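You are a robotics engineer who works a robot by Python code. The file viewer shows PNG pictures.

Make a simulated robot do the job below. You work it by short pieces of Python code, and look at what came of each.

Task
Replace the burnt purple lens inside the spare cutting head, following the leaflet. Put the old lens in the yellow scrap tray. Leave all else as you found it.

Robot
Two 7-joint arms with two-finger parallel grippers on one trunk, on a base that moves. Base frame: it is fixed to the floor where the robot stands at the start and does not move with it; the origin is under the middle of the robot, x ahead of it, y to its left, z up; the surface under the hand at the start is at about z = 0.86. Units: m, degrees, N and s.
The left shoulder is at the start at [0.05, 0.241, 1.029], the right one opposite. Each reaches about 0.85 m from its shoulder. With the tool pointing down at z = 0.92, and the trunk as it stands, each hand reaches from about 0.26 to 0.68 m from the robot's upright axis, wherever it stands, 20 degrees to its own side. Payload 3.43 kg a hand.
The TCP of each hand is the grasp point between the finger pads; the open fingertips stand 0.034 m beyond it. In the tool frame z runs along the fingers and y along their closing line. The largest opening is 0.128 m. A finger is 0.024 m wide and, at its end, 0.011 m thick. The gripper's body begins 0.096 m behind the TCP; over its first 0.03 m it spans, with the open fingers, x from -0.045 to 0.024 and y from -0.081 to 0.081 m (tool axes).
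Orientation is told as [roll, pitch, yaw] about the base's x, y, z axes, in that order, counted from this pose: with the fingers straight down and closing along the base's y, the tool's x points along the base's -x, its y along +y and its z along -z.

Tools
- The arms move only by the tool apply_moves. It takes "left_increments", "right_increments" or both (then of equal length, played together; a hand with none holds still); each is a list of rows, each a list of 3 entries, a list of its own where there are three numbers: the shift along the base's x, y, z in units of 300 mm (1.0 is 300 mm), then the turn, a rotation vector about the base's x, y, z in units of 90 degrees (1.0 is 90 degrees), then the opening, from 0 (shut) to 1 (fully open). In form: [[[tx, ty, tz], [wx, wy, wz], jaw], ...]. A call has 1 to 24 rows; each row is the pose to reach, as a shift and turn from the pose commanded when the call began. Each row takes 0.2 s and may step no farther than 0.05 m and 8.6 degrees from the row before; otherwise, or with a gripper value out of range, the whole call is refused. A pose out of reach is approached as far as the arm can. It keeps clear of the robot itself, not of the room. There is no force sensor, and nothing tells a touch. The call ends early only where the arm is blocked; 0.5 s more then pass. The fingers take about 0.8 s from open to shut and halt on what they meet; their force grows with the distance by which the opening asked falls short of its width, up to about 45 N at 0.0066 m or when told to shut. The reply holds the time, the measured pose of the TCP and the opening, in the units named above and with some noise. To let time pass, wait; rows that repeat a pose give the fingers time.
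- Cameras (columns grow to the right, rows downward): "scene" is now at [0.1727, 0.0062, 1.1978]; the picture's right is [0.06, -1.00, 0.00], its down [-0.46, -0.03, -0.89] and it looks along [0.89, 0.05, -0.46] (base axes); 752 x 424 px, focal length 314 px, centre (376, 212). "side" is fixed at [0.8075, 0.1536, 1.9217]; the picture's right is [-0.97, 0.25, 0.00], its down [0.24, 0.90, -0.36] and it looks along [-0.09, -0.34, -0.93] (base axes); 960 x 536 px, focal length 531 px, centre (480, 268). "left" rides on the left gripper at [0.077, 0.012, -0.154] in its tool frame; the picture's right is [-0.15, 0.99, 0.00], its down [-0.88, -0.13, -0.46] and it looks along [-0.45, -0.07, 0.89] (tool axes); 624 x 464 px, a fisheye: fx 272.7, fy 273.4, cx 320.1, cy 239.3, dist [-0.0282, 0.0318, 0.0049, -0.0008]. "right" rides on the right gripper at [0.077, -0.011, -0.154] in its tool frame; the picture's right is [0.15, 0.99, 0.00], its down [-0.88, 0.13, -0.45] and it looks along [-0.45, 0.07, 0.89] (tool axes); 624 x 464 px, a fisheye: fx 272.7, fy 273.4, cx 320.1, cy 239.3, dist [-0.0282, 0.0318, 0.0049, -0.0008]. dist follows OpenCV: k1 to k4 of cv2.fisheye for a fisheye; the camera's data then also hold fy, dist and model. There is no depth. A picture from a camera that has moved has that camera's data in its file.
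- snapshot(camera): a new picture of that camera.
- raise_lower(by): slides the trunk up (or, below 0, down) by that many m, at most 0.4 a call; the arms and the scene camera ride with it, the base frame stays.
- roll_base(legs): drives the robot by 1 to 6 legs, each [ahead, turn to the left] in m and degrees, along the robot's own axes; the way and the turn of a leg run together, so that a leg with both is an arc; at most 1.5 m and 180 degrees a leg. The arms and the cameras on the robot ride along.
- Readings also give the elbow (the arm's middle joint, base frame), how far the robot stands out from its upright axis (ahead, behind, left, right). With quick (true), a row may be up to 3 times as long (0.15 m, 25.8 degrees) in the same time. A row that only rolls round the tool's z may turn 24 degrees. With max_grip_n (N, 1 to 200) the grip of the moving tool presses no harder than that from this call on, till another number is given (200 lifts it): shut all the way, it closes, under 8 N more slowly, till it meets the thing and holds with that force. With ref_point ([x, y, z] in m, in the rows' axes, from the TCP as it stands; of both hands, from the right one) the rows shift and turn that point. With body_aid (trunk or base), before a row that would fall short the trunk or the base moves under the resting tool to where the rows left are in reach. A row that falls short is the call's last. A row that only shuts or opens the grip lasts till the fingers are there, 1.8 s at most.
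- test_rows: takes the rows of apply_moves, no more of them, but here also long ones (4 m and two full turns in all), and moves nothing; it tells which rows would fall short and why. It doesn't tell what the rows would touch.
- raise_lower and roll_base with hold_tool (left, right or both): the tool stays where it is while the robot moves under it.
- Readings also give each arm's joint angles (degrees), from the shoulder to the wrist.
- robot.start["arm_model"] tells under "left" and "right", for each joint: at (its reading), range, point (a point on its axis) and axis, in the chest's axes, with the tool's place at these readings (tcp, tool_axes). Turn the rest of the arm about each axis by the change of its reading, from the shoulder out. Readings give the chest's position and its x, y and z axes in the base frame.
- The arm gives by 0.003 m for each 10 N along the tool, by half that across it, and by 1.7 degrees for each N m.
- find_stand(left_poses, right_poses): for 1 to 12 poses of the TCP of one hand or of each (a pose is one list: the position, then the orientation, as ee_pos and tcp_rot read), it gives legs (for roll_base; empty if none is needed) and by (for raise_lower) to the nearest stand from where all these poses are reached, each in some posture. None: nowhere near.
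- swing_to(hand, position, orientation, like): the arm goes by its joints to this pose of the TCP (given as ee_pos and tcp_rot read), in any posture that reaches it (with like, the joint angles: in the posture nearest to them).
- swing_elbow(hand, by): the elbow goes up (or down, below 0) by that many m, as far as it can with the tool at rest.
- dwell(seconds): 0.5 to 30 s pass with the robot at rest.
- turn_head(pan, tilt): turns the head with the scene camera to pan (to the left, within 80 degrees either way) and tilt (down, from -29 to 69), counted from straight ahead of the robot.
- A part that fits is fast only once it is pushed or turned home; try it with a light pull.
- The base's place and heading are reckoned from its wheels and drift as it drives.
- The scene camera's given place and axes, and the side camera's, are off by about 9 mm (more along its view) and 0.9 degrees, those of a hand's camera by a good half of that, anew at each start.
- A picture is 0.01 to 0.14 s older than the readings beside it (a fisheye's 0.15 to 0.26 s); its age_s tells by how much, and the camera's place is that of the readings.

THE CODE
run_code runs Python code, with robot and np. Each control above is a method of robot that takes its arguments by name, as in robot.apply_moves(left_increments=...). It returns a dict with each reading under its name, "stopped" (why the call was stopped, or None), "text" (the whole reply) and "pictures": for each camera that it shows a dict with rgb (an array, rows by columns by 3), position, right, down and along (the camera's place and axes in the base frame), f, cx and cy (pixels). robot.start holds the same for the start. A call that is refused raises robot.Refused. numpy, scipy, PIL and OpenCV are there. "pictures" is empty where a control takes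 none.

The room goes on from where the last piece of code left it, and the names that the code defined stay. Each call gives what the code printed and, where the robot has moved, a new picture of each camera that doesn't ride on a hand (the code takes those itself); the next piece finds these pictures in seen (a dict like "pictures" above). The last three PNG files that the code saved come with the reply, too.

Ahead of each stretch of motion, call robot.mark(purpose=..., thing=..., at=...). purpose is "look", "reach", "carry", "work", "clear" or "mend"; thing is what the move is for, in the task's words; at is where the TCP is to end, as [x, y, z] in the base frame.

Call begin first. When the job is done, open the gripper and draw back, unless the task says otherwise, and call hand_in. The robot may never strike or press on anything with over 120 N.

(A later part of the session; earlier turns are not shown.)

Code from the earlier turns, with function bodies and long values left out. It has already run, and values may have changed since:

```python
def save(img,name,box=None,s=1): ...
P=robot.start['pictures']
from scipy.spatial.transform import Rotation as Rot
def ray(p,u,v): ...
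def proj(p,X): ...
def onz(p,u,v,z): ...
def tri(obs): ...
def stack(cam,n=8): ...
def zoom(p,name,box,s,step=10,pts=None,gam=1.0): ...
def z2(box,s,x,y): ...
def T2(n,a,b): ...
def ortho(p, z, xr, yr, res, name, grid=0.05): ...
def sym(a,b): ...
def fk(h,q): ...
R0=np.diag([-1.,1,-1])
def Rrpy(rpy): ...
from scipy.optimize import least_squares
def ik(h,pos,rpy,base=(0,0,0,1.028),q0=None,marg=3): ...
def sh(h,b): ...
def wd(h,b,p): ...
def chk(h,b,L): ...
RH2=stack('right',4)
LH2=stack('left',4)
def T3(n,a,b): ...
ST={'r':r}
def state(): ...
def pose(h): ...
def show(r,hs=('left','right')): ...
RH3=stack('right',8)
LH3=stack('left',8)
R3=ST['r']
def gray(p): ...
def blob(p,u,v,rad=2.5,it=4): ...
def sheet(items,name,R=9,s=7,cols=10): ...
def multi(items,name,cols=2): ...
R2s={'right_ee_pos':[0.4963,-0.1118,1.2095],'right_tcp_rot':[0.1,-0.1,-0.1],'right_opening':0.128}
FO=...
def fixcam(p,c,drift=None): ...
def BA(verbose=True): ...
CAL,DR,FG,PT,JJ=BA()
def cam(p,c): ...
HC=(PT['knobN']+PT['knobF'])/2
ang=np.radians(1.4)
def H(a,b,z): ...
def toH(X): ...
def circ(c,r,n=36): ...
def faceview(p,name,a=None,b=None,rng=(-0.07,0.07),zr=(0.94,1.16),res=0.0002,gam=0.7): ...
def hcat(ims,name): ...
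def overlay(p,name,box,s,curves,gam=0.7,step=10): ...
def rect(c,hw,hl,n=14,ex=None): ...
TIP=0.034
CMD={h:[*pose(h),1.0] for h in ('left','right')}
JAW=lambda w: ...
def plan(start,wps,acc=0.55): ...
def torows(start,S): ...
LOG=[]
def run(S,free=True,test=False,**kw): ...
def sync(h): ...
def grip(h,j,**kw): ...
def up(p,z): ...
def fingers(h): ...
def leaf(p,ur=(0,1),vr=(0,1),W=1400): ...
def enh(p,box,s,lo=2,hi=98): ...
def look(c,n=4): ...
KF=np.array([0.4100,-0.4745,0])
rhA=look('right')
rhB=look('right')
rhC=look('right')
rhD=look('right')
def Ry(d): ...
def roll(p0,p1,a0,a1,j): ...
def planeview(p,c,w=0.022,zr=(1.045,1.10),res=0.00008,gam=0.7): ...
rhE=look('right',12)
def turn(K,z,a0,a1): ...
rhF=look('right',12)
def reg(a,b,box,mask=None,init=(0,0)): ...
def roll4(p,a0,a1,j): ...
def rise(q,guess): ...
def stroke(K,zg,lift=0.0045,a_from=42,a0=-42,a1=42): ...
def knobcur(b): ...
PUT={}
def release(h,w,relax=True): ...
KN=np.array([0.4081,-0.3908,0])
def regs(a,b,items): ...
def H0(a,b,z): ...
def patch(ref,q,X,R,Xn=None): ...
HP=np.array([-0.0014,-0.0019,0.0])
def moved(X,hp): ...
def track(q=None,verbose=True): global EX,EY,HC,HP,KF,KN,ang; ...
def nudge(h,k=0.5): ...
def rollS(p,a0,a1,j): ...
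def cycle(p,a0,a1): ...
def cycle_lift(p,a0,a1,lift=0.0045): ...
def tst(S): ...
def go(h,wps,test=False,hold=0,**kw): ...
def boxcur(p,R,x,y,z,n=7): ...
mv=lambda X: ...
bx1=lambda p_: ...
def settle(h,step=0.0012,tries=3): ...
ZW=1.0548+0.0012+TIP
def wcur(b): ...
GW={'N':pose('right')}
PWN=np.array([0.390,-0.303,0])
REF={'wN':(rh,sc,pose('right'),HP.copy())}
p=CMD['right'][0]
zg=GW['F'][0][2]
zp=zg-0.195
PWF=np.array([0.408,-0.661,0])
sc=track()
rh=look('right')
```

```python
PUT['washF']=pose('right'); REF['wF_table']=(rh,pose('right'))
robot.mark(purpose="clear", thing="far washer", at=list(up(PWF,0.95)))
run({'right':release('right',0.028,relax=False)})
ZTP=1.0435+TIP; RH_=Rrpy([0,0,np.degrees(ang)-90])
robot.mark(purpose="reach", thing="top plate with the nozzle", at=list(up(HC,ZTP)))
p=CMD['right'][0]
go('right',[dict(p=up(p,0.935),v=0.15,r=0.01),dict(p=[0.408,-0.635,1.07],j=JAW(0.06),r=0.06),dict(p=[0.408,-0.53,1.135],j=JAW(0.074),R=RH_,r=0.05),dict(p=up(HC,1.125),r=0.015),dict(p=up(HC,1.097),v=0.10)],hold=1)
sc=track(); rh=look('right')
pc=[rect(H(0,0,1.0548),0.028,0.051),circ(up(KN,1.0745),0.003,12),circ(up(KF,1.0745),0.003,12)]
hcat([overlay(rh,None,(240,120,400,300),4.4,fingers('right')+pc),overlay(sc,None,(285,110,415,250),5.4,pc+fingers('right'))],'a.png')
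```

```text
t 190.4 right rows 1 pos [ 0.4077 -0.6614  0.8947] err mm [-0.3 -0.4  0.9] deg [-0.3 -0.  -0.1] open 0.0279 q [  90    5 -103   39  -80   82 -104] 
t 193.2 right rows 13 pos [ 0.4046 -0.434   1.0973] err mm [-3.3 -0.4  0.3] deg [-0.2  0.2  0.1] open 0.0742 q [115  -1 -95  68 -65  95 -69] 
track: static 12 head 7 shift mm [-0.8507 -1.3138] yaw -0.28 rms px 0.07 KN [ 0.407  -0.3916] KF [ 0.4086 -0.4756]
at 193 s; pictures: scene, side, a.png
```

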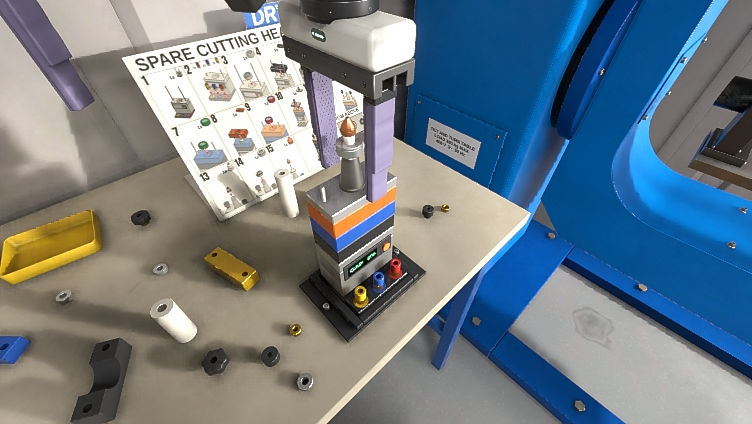

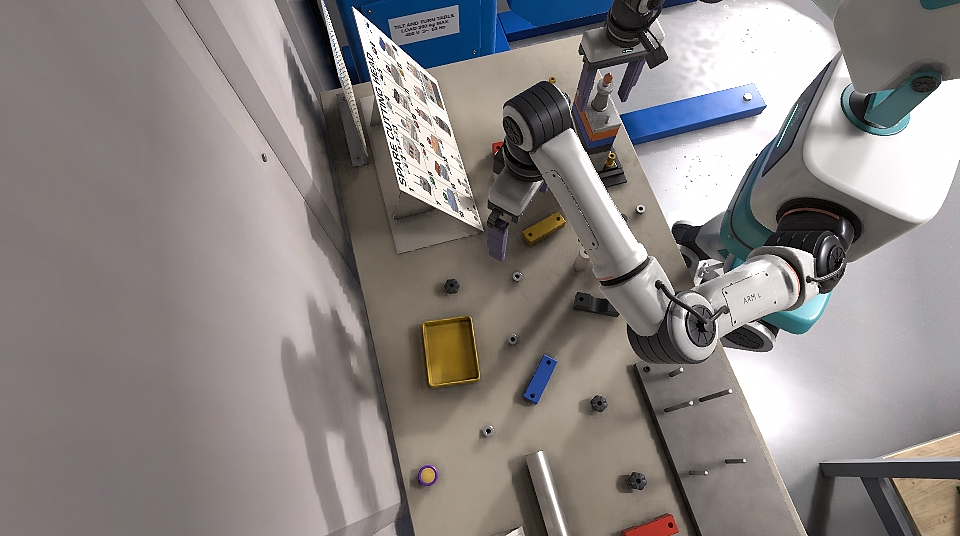

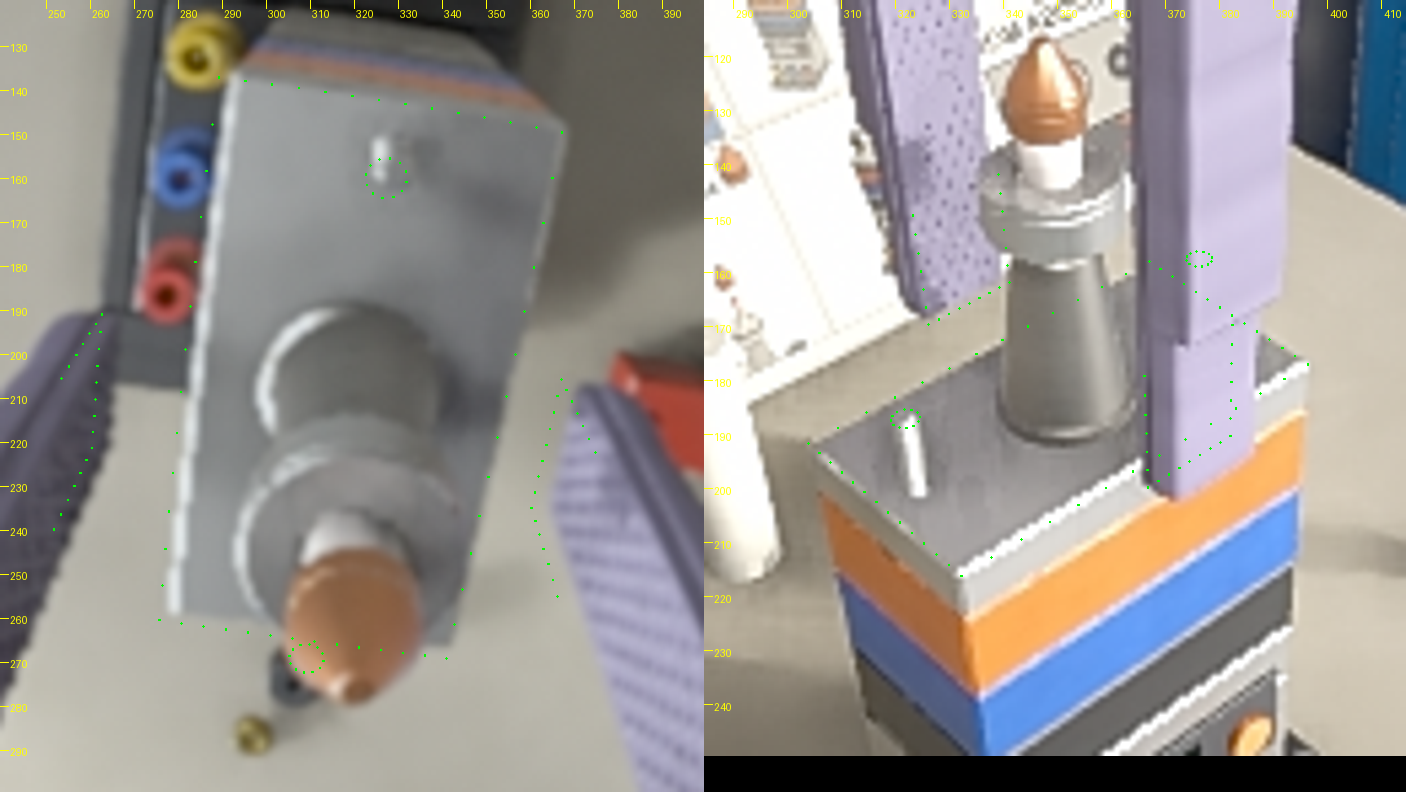

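```python
def camM(p): return np.stack([p['right'],p['down'],p['along']],1)
def rel(p,tp):
    t,R=tp; return R.T@(p['position']-t), R.T@camM(p)
raw=robot.snapshot(camera='right')['pictures']['right']
for lab,p,tp in (('start',P['right'],(np.array(robot.start['right_ee_pos']),Rrpy(robot.start['right_tcp_rot']))),('RH3',RH3,(np.array(R3['right_ee_pos']),Rrpy(R3['right_tcp_rot']))),('now',raw,pose('right'))):
    t,M=rel(p,tp); print(lab,t*1000,M.T.ravel())
for i in range(3):
    s=robot.snapshot(camera='right'); q=s['pictures']['right']; print(q['position'],q['along'],q['age_s'],s['text'][:200])
for lab,p,tp in (('wN',REF['wN'][0],REF['wN'][2]),('wF',*REF['wF_table']),('now',rh,pose('right'))):
    t,M=rel(p,tp); print(lab,t*1000,M.T.ravel())
def pnp(q,pts,R=3.0,verbose=True):
    o=[]
    for n,X in pts:
        u=proj(q,X)
        if not(15<u[0]<610 and 8<u[1]<300): continue
        v=np.array(blob(q,*u,rad=R,it=8)); o.append((n,X,v))
    f=lambda c:np.r_[np.concatenate([(proj(fixcam(q,c),X)-v)/0.3 for n,X,v in o]),c[:3]/0.003,c[3:]/0.01]
    s=least_squares(f,np.zeros(6),loss='soft_l1',x_scale=0.001); q2=fixcam(q,s.x)
    if verbose: print([(n,np.round(v-proj(q,X),1),np.round(v-proj(q2,X),1)) for n,X,v in o]); print('cam shift',(q2['position']-q['position'])*1000,np.degrees(s.x[3:]))
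    return q2
def known(): return [(n,PT[n]) for n in ('nutA','y1','y2','r1','r2','nutB','star1','w1','w2')]+[(n,moved(PT[n],HP)) for n in ('plugY','plugB','plugR')]
q2=pnp(rh,known())
zoom(rh,'a.png',(0,0,624,464),2,50,gam=0.8,pts=[proj(rh,X) for n,X in known()])
```

```text
start [  77.3332  -12.4331 -152.9571] [ 0.1464  0.9892  0.0009 -0.8807  0.1306 -0.4553 -0.4505  0.0659  0.8903]
RH3 [  75.4303  -12.5968 -154.7541] [ 0.1445  0.9894 -0.0008 -0.8814  0.1283 -0.4546 -0.4498  0.0664  0.8906]
now [  77.5969   -9.8651 -153.3383] [ 0.1472  0.9891 -0.0018 -0.8807  0.1303 -0.4554 -0.4501  0.0685  0.8903]
[ 0.3935 -0.3561  1.2504] [ 0.0757 -0.4516 -0.889 ] 0.225 taken
[ 0.3935 -0.3561  1.2504] [ 0.0757 -0.4516 -0.889 ] 0.225 taken
[ 0.3935 -0.3561  1.2504] [ 0.0757 -0.4516 -0.889 ] 0.225 taken
wN [  73.7322   -8.0649 -152.7216] [ 0.1496  0.9888 -0.0009 -0.8773  0.1323 -0.4614 -0.4561  0.0698  0.8872]
wF [  73.8202   -9.0743 -152.4547] [ 0.1521  0.9884 -0.0038 -0.878   0.1334 -0.4596 -0.4538  0.0733  0.8881]
now [  74.1286   -7.0757 -151.2699] [ 0.1518  0.9884 -0.0054 -0.8781  0.1323 -0.4599 -0.4538  0.0745  0.888 ]
[('nutA', array([ 0.9, -0.1]), array([-0.1,  0.1])), ('y1', array([ 0.1, -0.3]), array([0.2, 0.1])), ('y2', array([-0.2, -0.6]), array([ 0.2, -0.1])), ('r1', array([ 0.2, -2.3]), array([ 0.2, -0.5])), ('r2', array([-0.2, -1.9]), array([ 0.1, -0.1])), ('nutB', array([-0.7, -0.2]), array([-0.2,  0.2])), ('w2', array([-0.8, -1.5]), array([-0. ,  0.2])), ('plugY', array([ 1.1, -0.8]), array([-0.1,  0.2])), ('plugB', array([ 1.3, -1.4]), array([ 0.1, -0. ])), ('plugR', array([ 0.8, -2. ]), array([-0.4, -0.3]))]
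cam shift [-0.6629  0.8274  3.7199] [-0.3064 -0.0751 -0.0188]
at 193 s; pictures: a.png
```

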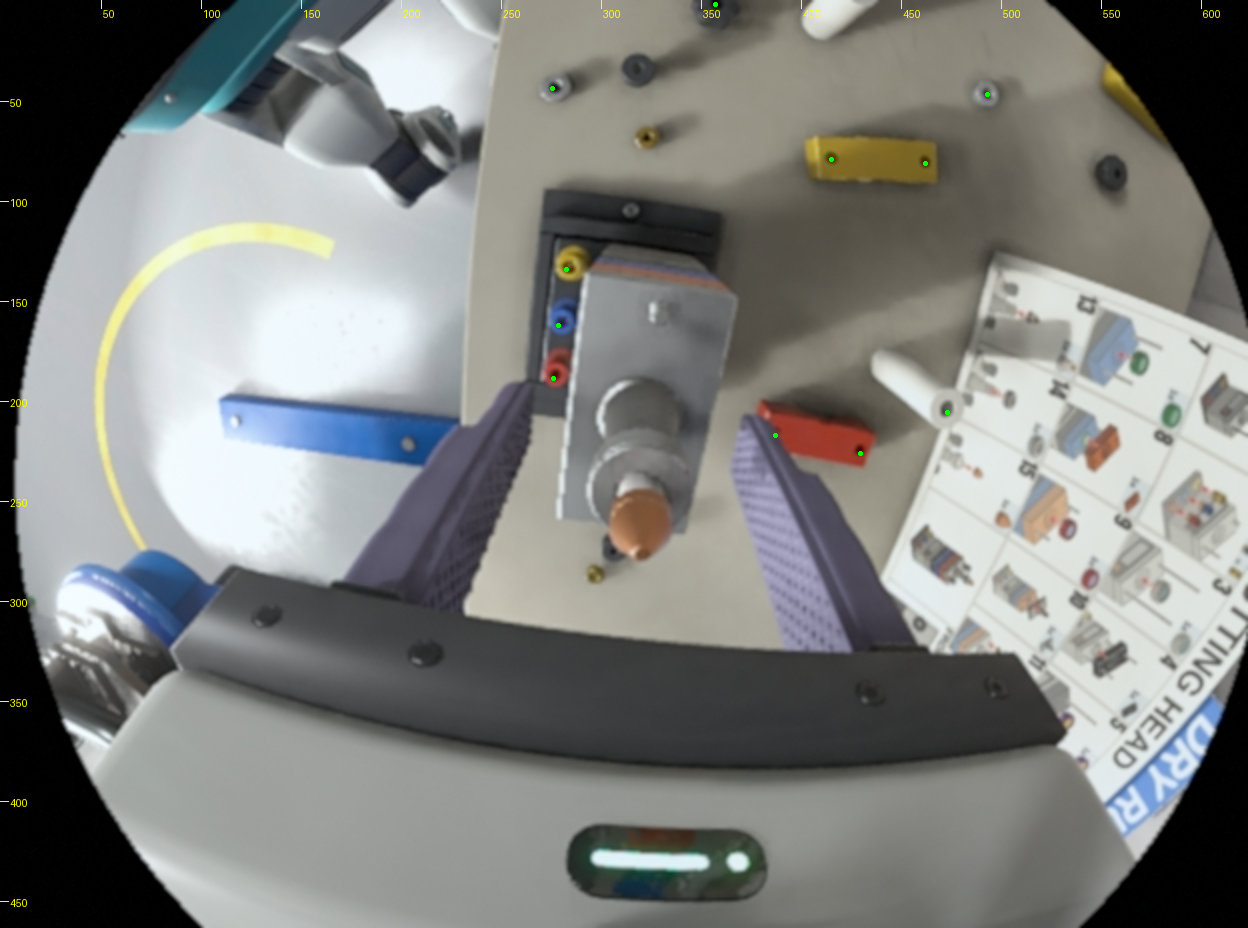

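```python
def rd(t):
    x=[l for l in LOG if abs(l['t']-t)<0.051][0]; return np.array(x['right_ee_pos']),Rrpy(x['right_tcp_rot'])
samples=[('start',cam(P['right'],'right'),(np.array(robot.start['right_ee_pos']),Rrpy(robot.start['right_tcp_rot']))),('RH2',cam(RH2,'right'),(np.array(R2s['right_ee_pos']),Rrpy(R2s['right_tcp_rot']))),
('RH3',cam(RH3,'right'),(np.array(R3['right_ee_pos']),Rrpy(R3['right_tcp_rot']))),('A',rhA,rd(22.2)),('B',rhB,rd(23.0)),('C',rhC,rd(25.5)),('D',rhD,rd(27.6)),('E',rhE,rd(32.4)),('F',rhF,rd(40.7)),('wN',REF['wN'][0],REF['wN'][2]),('wF',*REF['wF_table']),('now',rh,pose('right'))]
ts=np.array([rel(p,tp)[0] for _,p,tp in samples]); Ms=Rot.from_matrix([rel(p,tp)[1] for _,p,tp in samples])
print('mean',ts.mean(0)*1000,'sd',ts.std(0)*1000,'rot sd',np.degrees((Ms*Ms.mean().inv()).as_rotvec().std(0)))
TC={'right':[ts.mean(0),Ms.mean().as_matrix()]}
def toolfromcam(p,h='right'):
    t,M=TC[h]; R=camM(p)@M.T; return p['position']-R@t,R
def rpy(R): return Rot.from_matrix(R@R0.T).as_euler('xyz',degrees=True)
for lab,p,tp in samples:
    t,R=toolfromcam(p); print(lab,'cam',t,np.round(rpy(R),2),' reading',tp[0],np.round(rpy(tp[1]),2))
print('cmd',CMD['right'][0],rpy(CMD['right'][1]))
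def toolcam(p,h='right'):
    q=dict(p); t,M=TC[h]; q['position']=t; q['right'],q['down'],q['along']=M.T; return q
tq=toolcam(rh)
for k,rr,h,sy,sx,u,v in FO[:4]:
    print(proj(tq,np.array([sx*0.012,sy*(0.064+FG[0]),0.034+FG[1]]))-[u,v])
def tfing(o):
    o=o/2+FG[0]; out=[]
    for sy in (-1,1):
        out.append(np.array([[x,sy*o,TIP+FG[1]] for x in np.linspace(-.012,.012,9)]))
        out.append(np.array([[.012,sy*o,TIP+FG[1]-z] for z in np.linspace(0,.03,7)]))
    return out
hcat([overlay(toolcam(REF['wN'][0]),None,(280,180,350,250),7,tfing(0.0153)),overlay(tq,None,(245,180,385,250),7,tfing(0.0742))],'a.png')
```

```text
mean [  73.3867   -8.7597 -152.1359] sd [0.6069 0.8245 0.673 ] rot sd [0.0805 0.0535 0.0709]
start cam [ 0.4955 -0.1124  1.0688] [ 0.06 -0.09 -0.02]  reading [ 0.496  -0.1114  1.0701] [ 0.1 -0.1  0. ]
RH2 cam [ 0.4954 -0.112   1.2084] [ 0.12 -0.06 -0.13]  reading [ 0.4963 -0.1118  1.2095] [ 0.1 -0.1 -0.1]
RH3 cam [ 0.3148 -0.5748  1.2102] [  0.15  -0.03 -45.93]  reading [ 0.3147 -0.5731  1.2097] [  0.1  -0.1 -45.8]
A cam [ 0.4112 -0.4746  1.1013] [  -0.35   -0.06 -123.68]  reading [ 0.4107 -0.4741  1.1009] [  -0.4   -0.1 -123.7]
B cam [ 0.4103 -0.4753  1.1027] [  -0.27   -0.16 -123.76]  reading [ 0.4109 -0.4748  1.1027] [  -0.2   -0.1 -123.9]
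C cam [ 0.4104 -0.4747  1.1032] [ -0.27  -0.22 -53.67]  reading [ 0.4106 -0.4746  1.1029] [ -0.2  -0.2 -53.7]
D cam [ 0.4109 -0.4746  1.1066] [ -0.09   0.15 -47.72]  reading [ 0.4098 -0.4751  1.1057] [ -0.1   0.2 -47.7]
E cam [ 0.4097 -0.4752  1.1023] [ -0.38  -0.16 -48.53]  reading [ 0.4097 -0.4746  1.1025] [ -0.3  -0.1 -48.6]
F cam [ 0.4097 -0.4748  1.103 ] [ -0.24  -0.14 -48.43]  reading [ 0.4101 -0.4743  1.1026] [ -0.4  -0.2 -48.4]
wN cam [ 0.4077 -0.3928  1.1221] [ -0.54   0.   -88.8 ]  reading [ 0.4075 -0.3929  1.1214] [ -0.4   0.1 -88.7]
wF cam [ 0.4071 -0.6602  0.8952] [  0.11  -0.26 -88.65]  reading [ 0.4073 -0.6607  0.8949] [  0.1  -0.3 -88.7]
now cam [ 0.4066 -0.4331  1.0964] [ -0.1   -0.16 -88.67]  reading [ 0.4046 -0.434   1.0973] [ -0.2  -0.2 -88.7]
cmd [ 0.4079 -0.4336  1.097 ] [  0.       0.     -88.8492]
[-0.7135 -1.4319]
[-0.6961 -1.2184]
[-1.3996 -1.3493]
[-1.7205 -1.0287]
at 193 s; pictures: a.png
```

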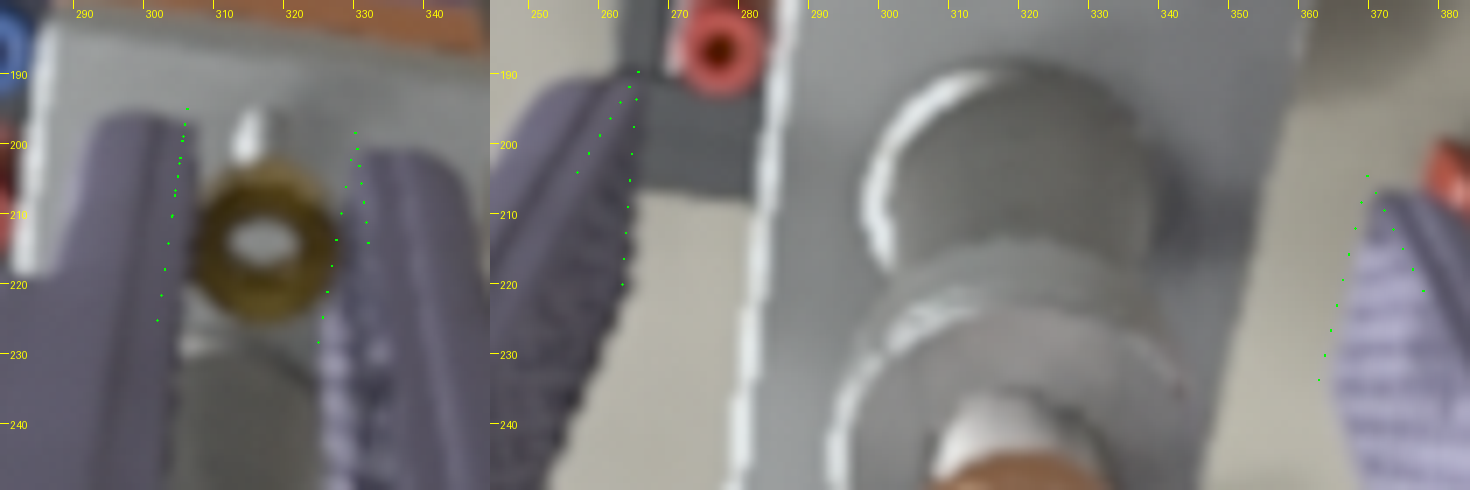

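```python
def rawpose(h):
    r=ST['r']; return np.array(r[h+'_ee_pos']),Rrpy(r[h+'_tcp_rot'])
ls=[(cam(P['left'],'left'),(np.array(robot.start['left_ee_pos']),Rrpy(robot.start['left_tcp_rot']))),(cam(LH2,'left'),(np.array([0.5133,0.2593,1.1825]),Rrpy([0,0,0]))),(cam(LH3,'left'),(np.array(R3['left_ee_pos']),Rrpy(R3['left_tcp_rot']))),(look('left',1),rawpose('left'))]
TC['left']=[np.mean([rel(p,tp)[0] for p,tp in ls],0),Rot.from_matrix([rel(p,tp)[1] for p,tp in ls]).mean().as_matrix()]
PAIR={'left':[rel(p,tp)[0] for p,tp in ls],'right':list(ts)}
_pc={}
def pose(h):
    key=(h,ST['r']['t'])
    if key not in _pc:
        q=cam(robot.snapshot(camera=h)['pictures'][h],h); t0,R0_=rawpose(h)
        t,R=toolfromcam(q,h); PAIR[h].append(rel(q,(t0,R0_))[0])
        _pc[key]=(0.75*t+0.25*t0,R)
    return _pc[key][0].copy(),_pc[key][1].copy()
def look(c,n=4): return cam(stack(c,n),c)
nudge('right',0.7)
go('right',[dict(p=up(HC,ZTP),R=RH_,v=0.06)])
r=grip('right',0.0,max_grip_n=40)
GP={'top':(pose('right'),HP.copy())}
sc=track(); rh=look('right'); REF['top_seated']=(rh,sc)
robot.mark(purpose="work", thing="top plate (lift it off the rods)", at=list(up(HC,ZTP+0.045)))
go('right',[dict(p=CMD['right'][0]+[0,0,0.006],v=0.02)])
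sc=track()
overlay(sc,'a.png',(285,110,415,250),8,pc+fingers('right'));
```

```text
t 194.2 right rows 3 pos [ 0.4093 -0.4334  1.0788] err mm [1.4 0.2 1.3] deg [-0.2  0.   0.1] open 0.0742 q [113  -1 -96  69 -66  93 -68] 
t 195.4 right rows 1 pos [ 0.409  -0.4335  1.0788] err mm [1.1 0.1 1.3] deg [-0.2  0.   0. ] open 0.0559 q [113  -1 -96  69 -66  93 -68] 
track: static 12 head 7 shift mm [-0.8583 -1.3102] yaw -0.28 rms px 0.07 KN [ 0.407  -0.3916] KF [ 0.4086 -0.4756]
t 196.1 right rows 2 pos [ 0.4088 -0.4337  1.0833] err mm [ 1.  -0.1 -0.2] deg [-0.2  0.1  0.2] open 0.0559 q [114  -1 -96  68 -66  94 -69] 
track: static 12 head 7 shift mm [-0.8283 -1.2854] yaw -0.28 rms px 0.07 KN [ 0.407  -0.3916] KF [ 0.4087 -0.4756]
at 196 s; pictures: scene, side, a.png
```

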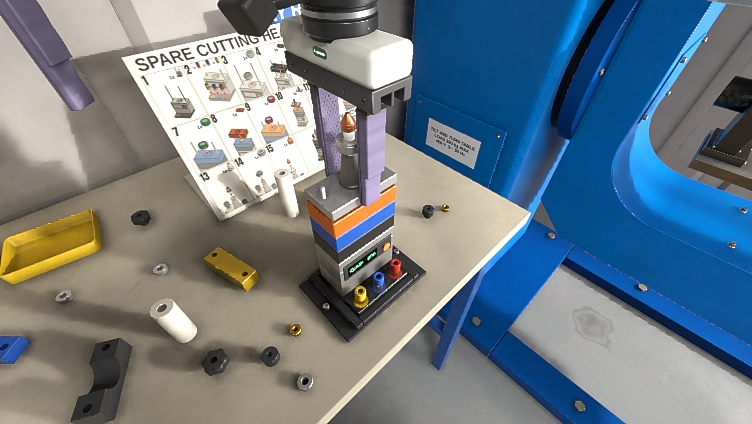

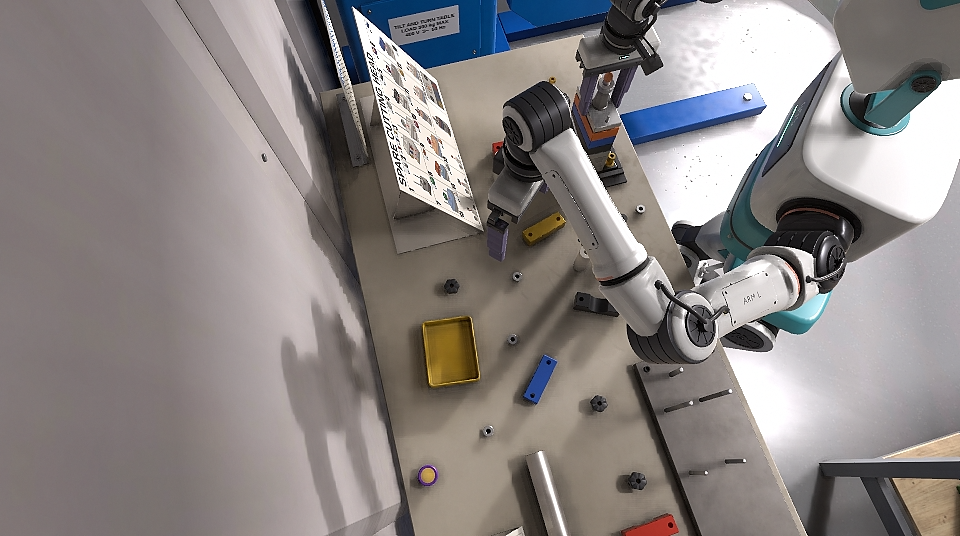

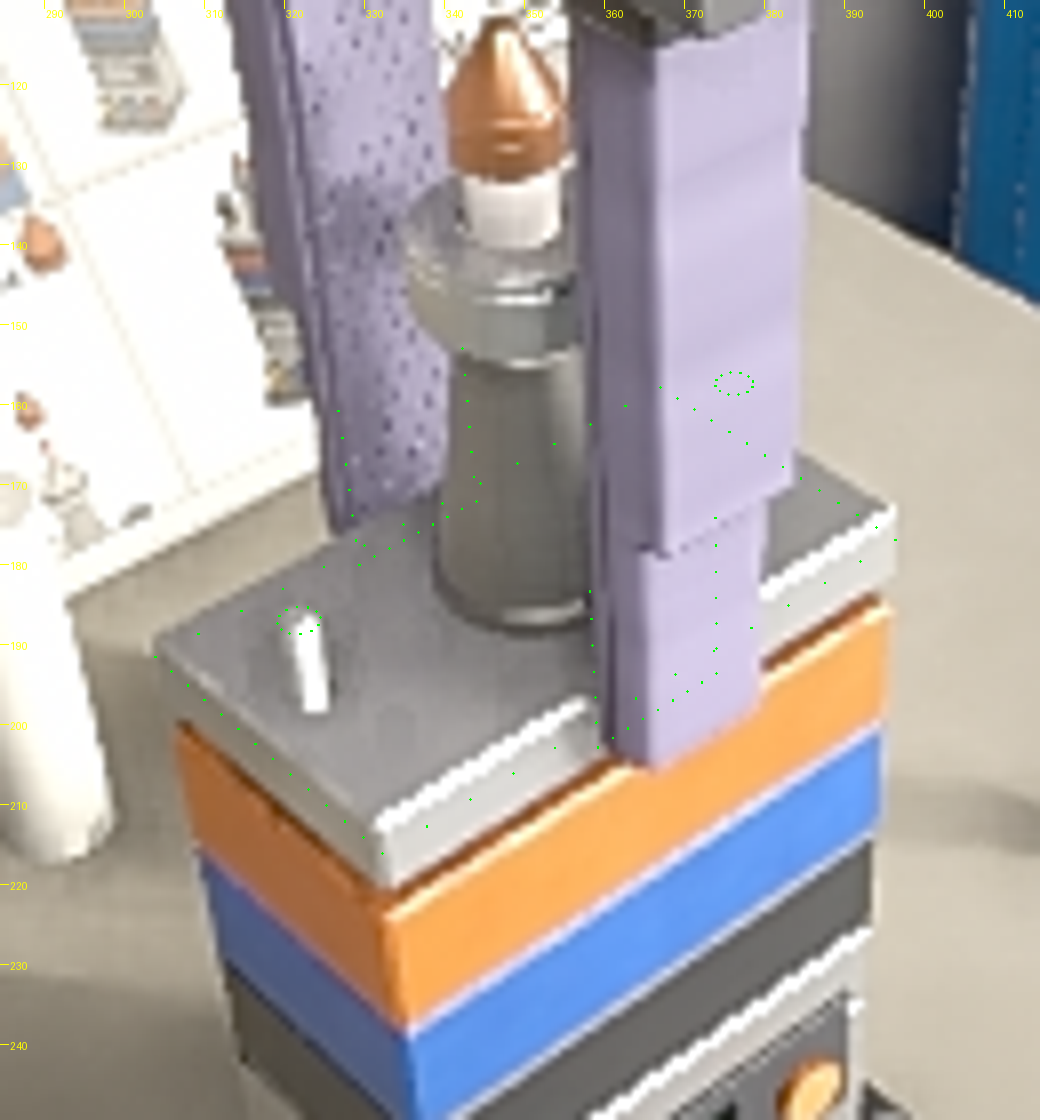

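```python
go('right',[dict(p=CMD['right'][0]+[0,0,0.038],v=0.07)],hold=2)
sc=track(); rh=look('right'); REF['top_above']=(rh,sc,pose('right'),HP.copy())
hcat([overlay(rh,None,(260,120,390,300),4.4,[]),overlay(sc,None,(285,90,415,250),5,[rect(H(0,0,1.041),0.028,0.051),circ(up(KN,1.0745),0.003,12),circ(up(KF,1.0745),0.003,12)])],'a.png')
lh=look('left'); zoom(lh,'b.png',(20,170,160,300),6,10)
```

```text
t 197.4 right rows 6 pos [ 0.4085 -0.4339  1.1225] err mm [ 0.7 -0.3  1. ] deg [-0.2  0.1  0.1] open 0.0559 q [117  -2 -93  63 -64  98 -71] 
track: static 12 head 7 shift mm [-0.8022 -1.3093] yaw -0.26 rms px 0.07 KN [ 0.407  -0.3916] KF [ 0.4087 -0.4756]
at 197 s; pictures: scene, side, a.png, b.png
```

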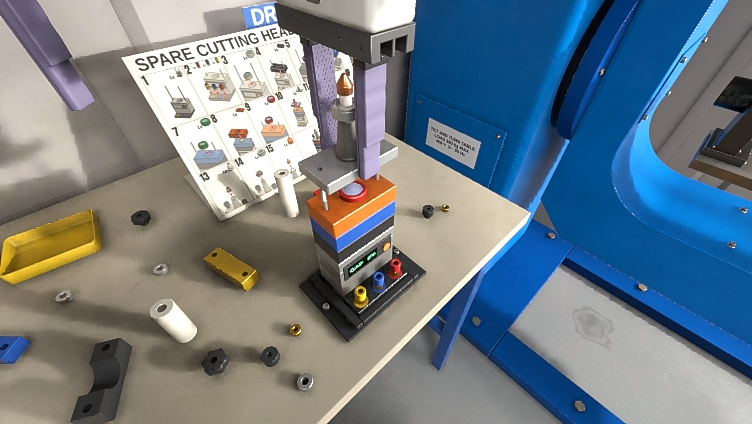

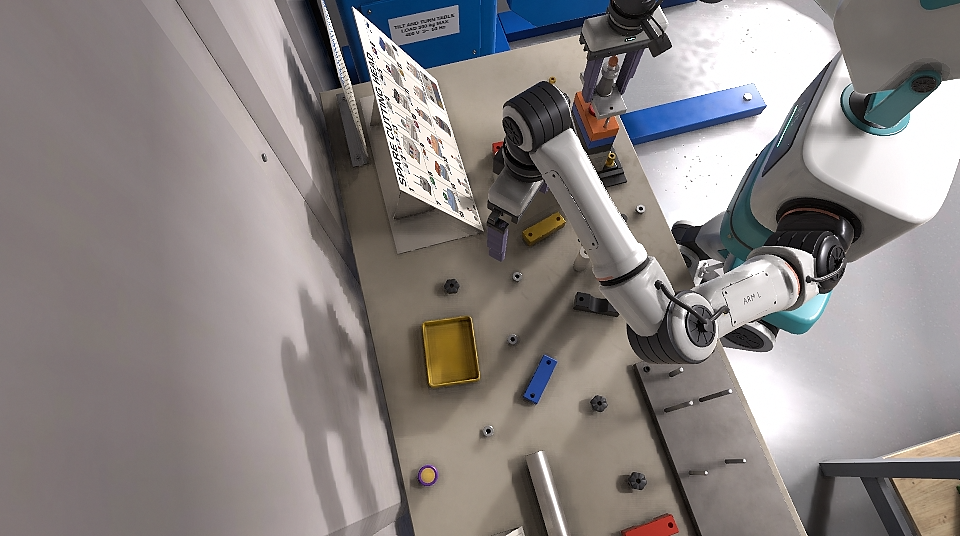

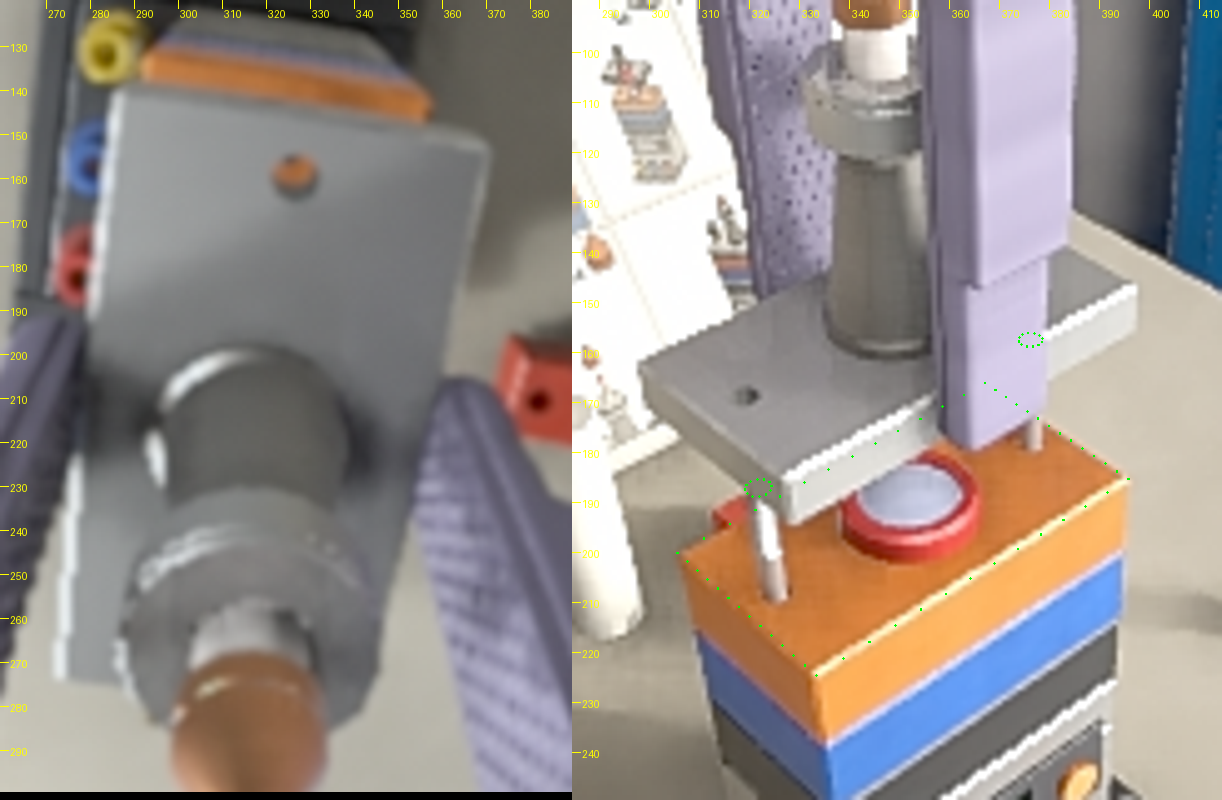

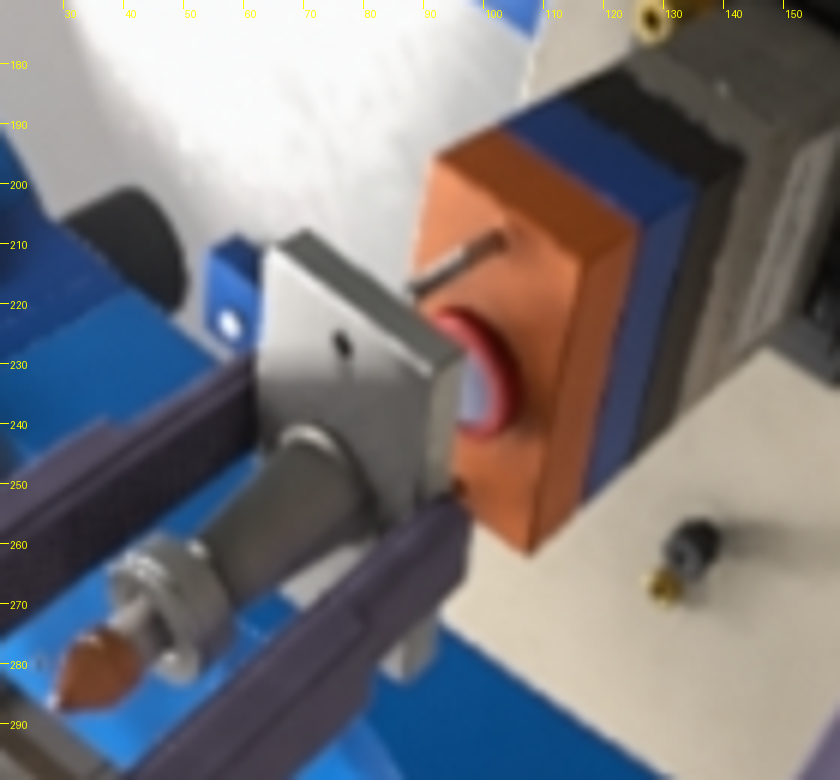

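```python
nudge('right',0.6)
PTP=np.array([0.335,-0.708,0]); zp=GP['top'][0][0][2]-0.181
robot.mark(purpose="carry", thing="top plate with the nozzle", at=list(up(PTP,zp)))
go('right',[dict(p=[0.375,-0.58,1.125],r=0.06,v=0.2),dict(p=up(PTP,1.02),r=0.07,v=0.2),dict(p=up(PTP,zp+0.012),r=0.005,v=0.18),dict(p=up(PTP,zp-0.002),v=0.025)])
sc=track(); rh=look('right')
hcat([overlay(rh,None,(230,100,420,300),4,[]),overlay(sc,None,(410,140,560,290),5,[rect(up(pose('right')[0],0.860),0.028,0.051)])],'a.png')
```

```text
t 200.9 right rows 16 pos [ 0.3347 -0.7075  0.8985] err mm [-0.3  0.5  2.7] deg [-0.1  0.1 -0. ] open 0.0559 q [  93   21 -105   55  -80   80 -104] 
track: static 11 head 7 shift mm [-0.7645 -1.3618] yaw -0.32 rms px 0.06 KN [ 0.4071 -0.3917] KF [ 0.4087 -0.4756]
at 201 s; pictures: scene, side, a.png
```

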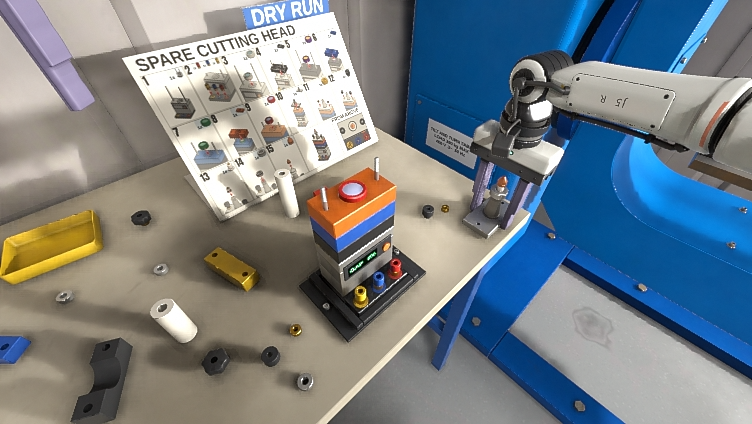

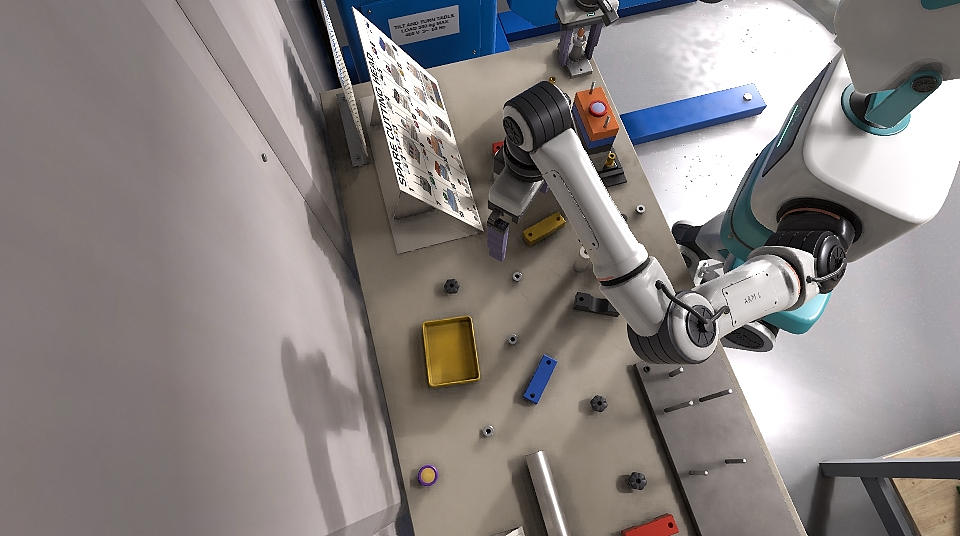

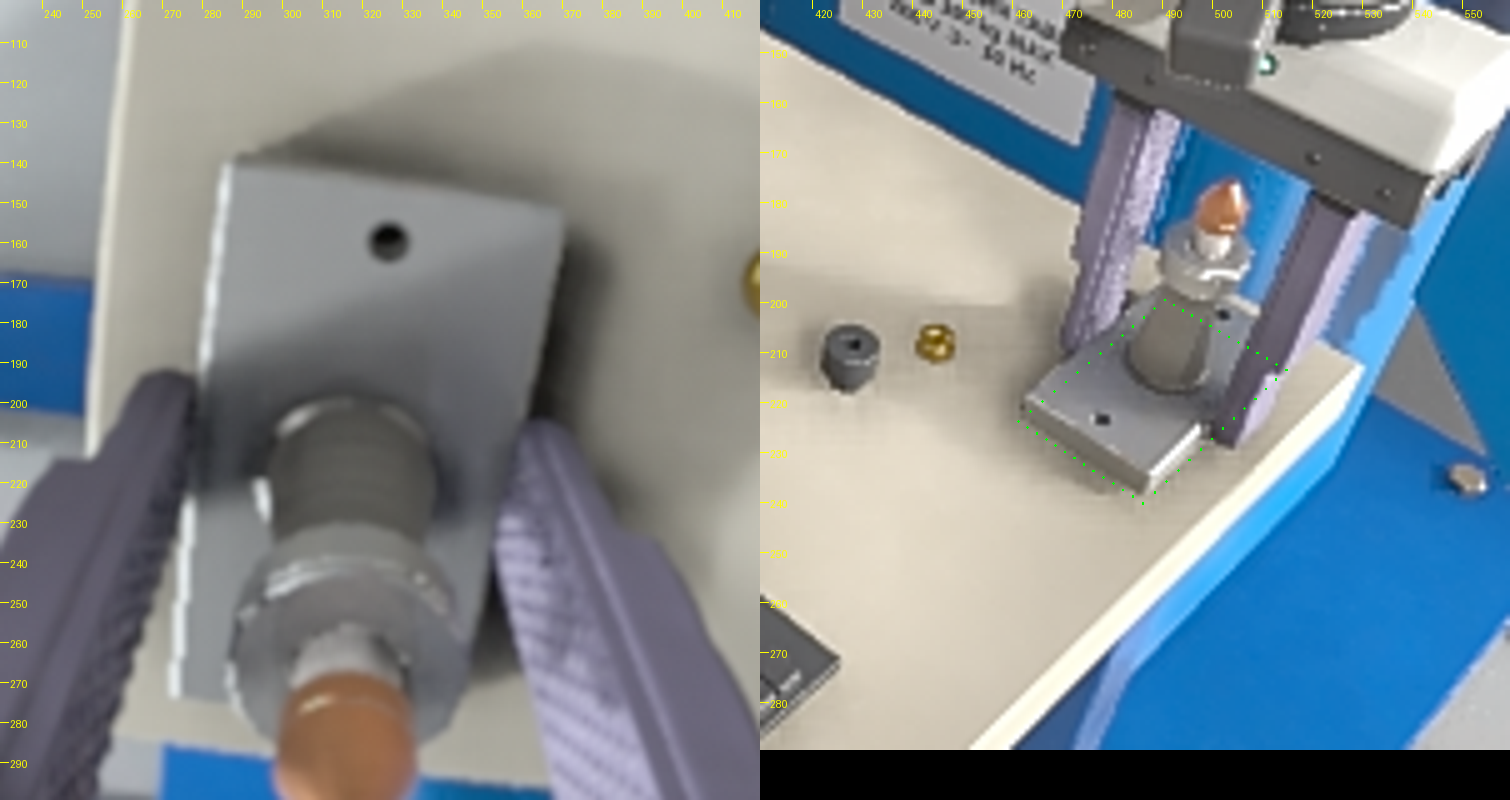

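```python
PUT['top']=pose('right'); REF['top_table']=(rh,sc)
robot.mark(purpose="clear", thing="top plate", at=list(up(PTP,1.01)))
run({'right':release('right',0.074)})
ZOP=1.0205+TIP; RH_=Rrpy([0,0,np.degrees(ang)-90])
robot.mark(purpose="reach", thing="orange plate with the red lens", at=list(up(HC,ZOP)))
p=CMD['right'][0]
go('right',[dict(p=up(p,1.03),r=0.03),dict(p=[0.395,-0.56,1.13],R=RH_,r=0.06),dict(p=up(HC,1.12),r=0.025),dict(p=up(HC,1.085),v=0.12,r=0.005),dict(p=up(HC,ZOP),v=0.07)])
sc=track(); rh=look('right')
pc=[rect(H(0,0,1.041),0.028,0.051),circ(up(KN,1.0745),0.003,12),circ(up(KF,1.0745),0.003,12)]
hcat([overlay(rh,None,(240,120,400,300),4.4,fingers('right')+pc),overlay(sc,None,(285,110,530,250),4,pc+fingers('right'))],'a.png')
```

```text
t 201.8 right rows 2 pos [ 0.3357 -0.7087  0.8964] err mm [ 0.8 -1.  -1.4] deg [-0. -0.  0.] open 0.0738 q [  93   21 -105   55  -80   80 -104] 
t 205.2 right rows 15 pos [ 0.407  -0.4319  1.0545] err mm [-0.9  1.7 -0. ] deg [ 0.  -0.2 -0.3] open 0.0738 q [111   0 -97  72 -68  90 -66] 
track: static 12 head 7 shift mm [-0.8178 -1.2758] yaw -0.28 rms px 0.07 KN [ 0.407  -0.3916] KF [ 0.4087 -0.4756]
at 205 s; pictures: scene, side, a.png
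```

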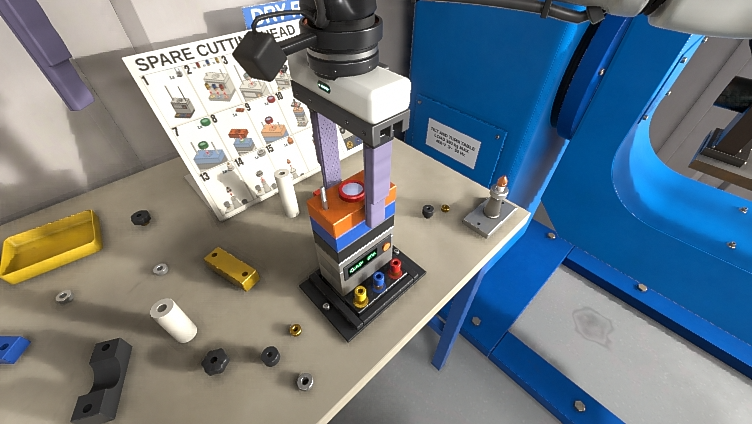

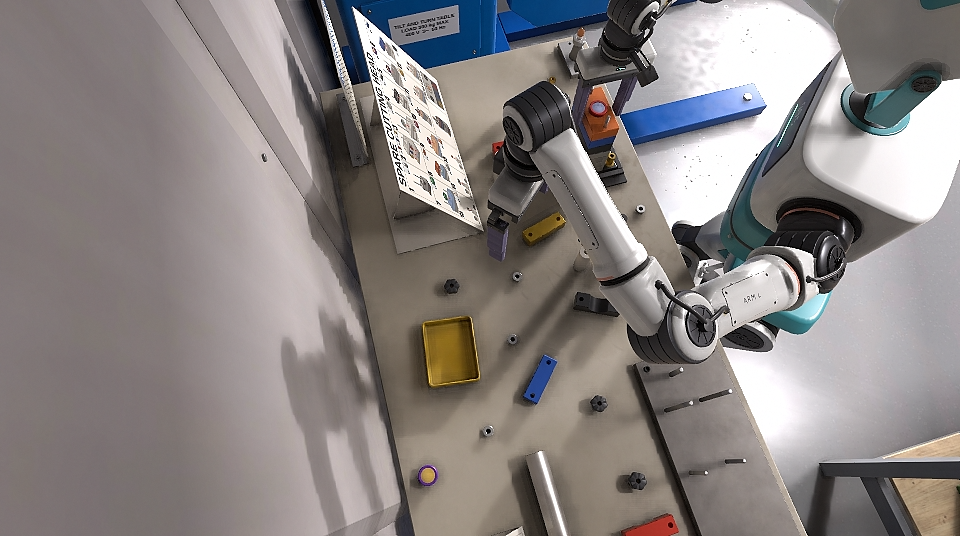

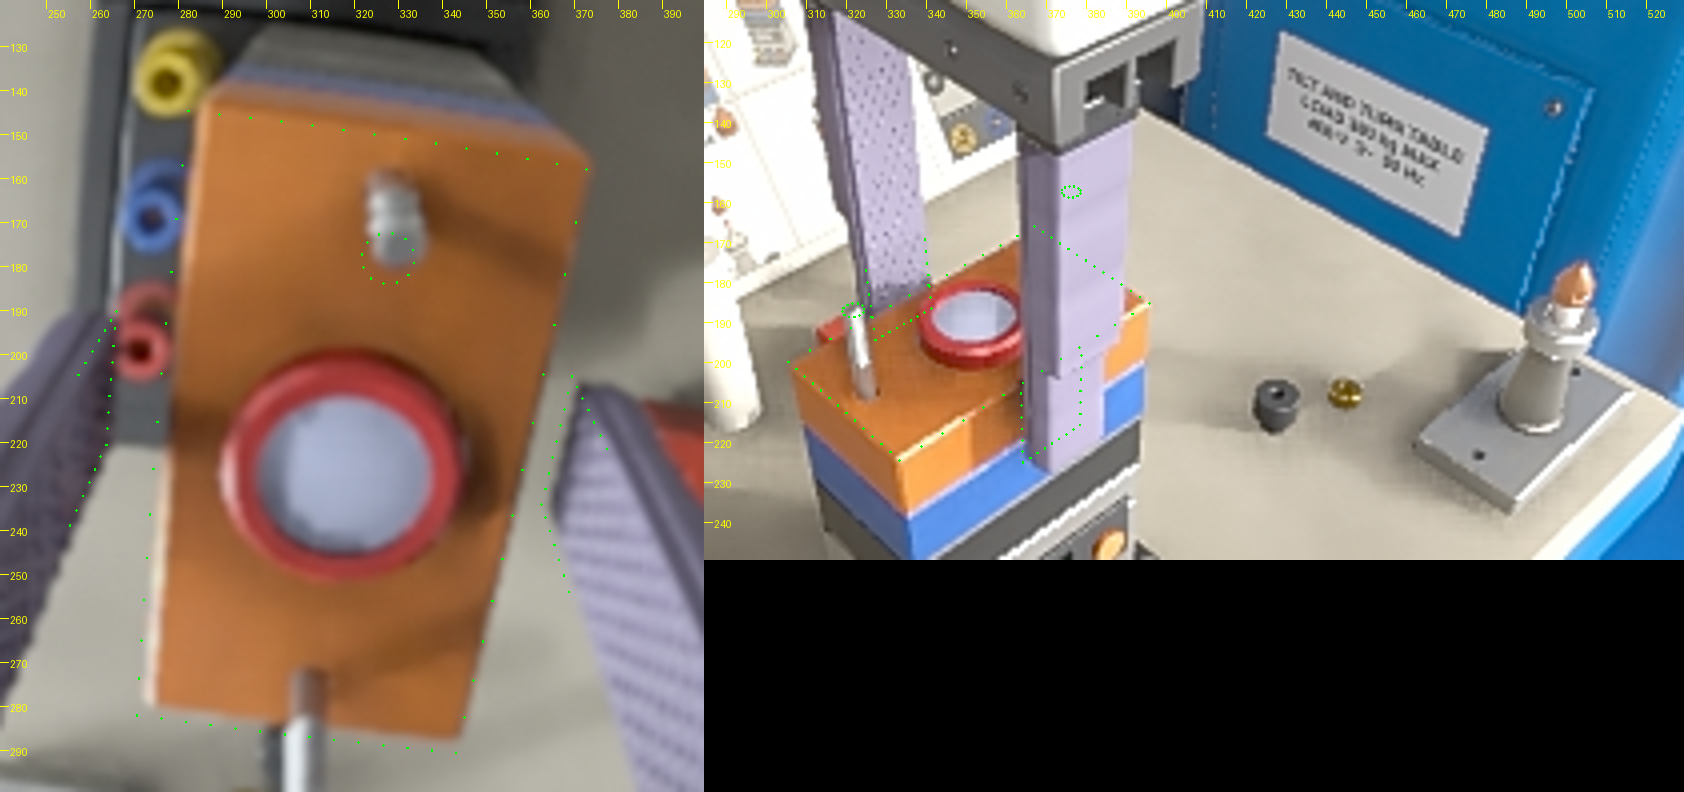

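```python
r=grip('right',0.0)
GP['orange']=(pose('right'),HP.copy())
sc=track(); rh=look('right'); REF['orange_seated']=(rh,sc)
robot.mark(purpose="work", thing="orange plate (lift it off the rods)", at=list(up(HC,ZOP+0.07)))
go('right',[dict(p=CMD['right'][0]+[0,0,0.007],v=0.025)])
if pose('right')[0][2]>CMD['right'][0][2]-0.0025:
    go('right',[dict(p=CMD['right'][0]+[0,0,0.062],v=0.07)],hold=2)
sc=track(); rh=look('right'); REF['orange_above']=(rh,sc,pose('right'),HP.copy())
hcat([overlay(rh,None,(260,120,390,300),4.4,[]),overlay(sc,None,(285,110,415,270),5,[rect(H(0,0,1.015),0.028,0.051),circ(up(KN,1.0745),0.003,12),circ(up(KF,1.0745),0.003,12)])],'a.png')
```

```text
t 206.4 right rows 1 pos [ 0.4078 -0.4322  1.0548] err mm [-0.1  1.5  0.3] deg [-0.  -0.1  0.1] open 0.0560 q [111   0 -97  72 -68  90 -67] 
track: static 12 head 7 shift mm [-0.8556 -1.3023] yaw -0.29 rms px 0.07 KN [ 0.407  -0.3916] KF [ 0.4086 -0.4756]
t 207.1 right rows 2 pos [ 0.4078 -0.4328  1.0603] err mm [-0.1  0.8 -1.2] deg [ 0.  -0.2  0. ] open 0.0560 q [112   0 -96  71 -67  91 -67] 
t 208.8 right rows 8 pos [ 0.409  -0.432   1.1231] err mm [ 1.1  1.7 -0.4] deg [ 0.  -0.1 -0. ] open 0.0560 q [117  -2 -93  64 -64  98 -70] 
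track: static 12 head 7 shift mm [-0.7869 -1.3371] yaw -0.28 rms px 0.07 KN [ 0.4071 -0.3916] KF [ 0.4087 -0.4756]
at 209 s; pictures: scene, side, a.png
```

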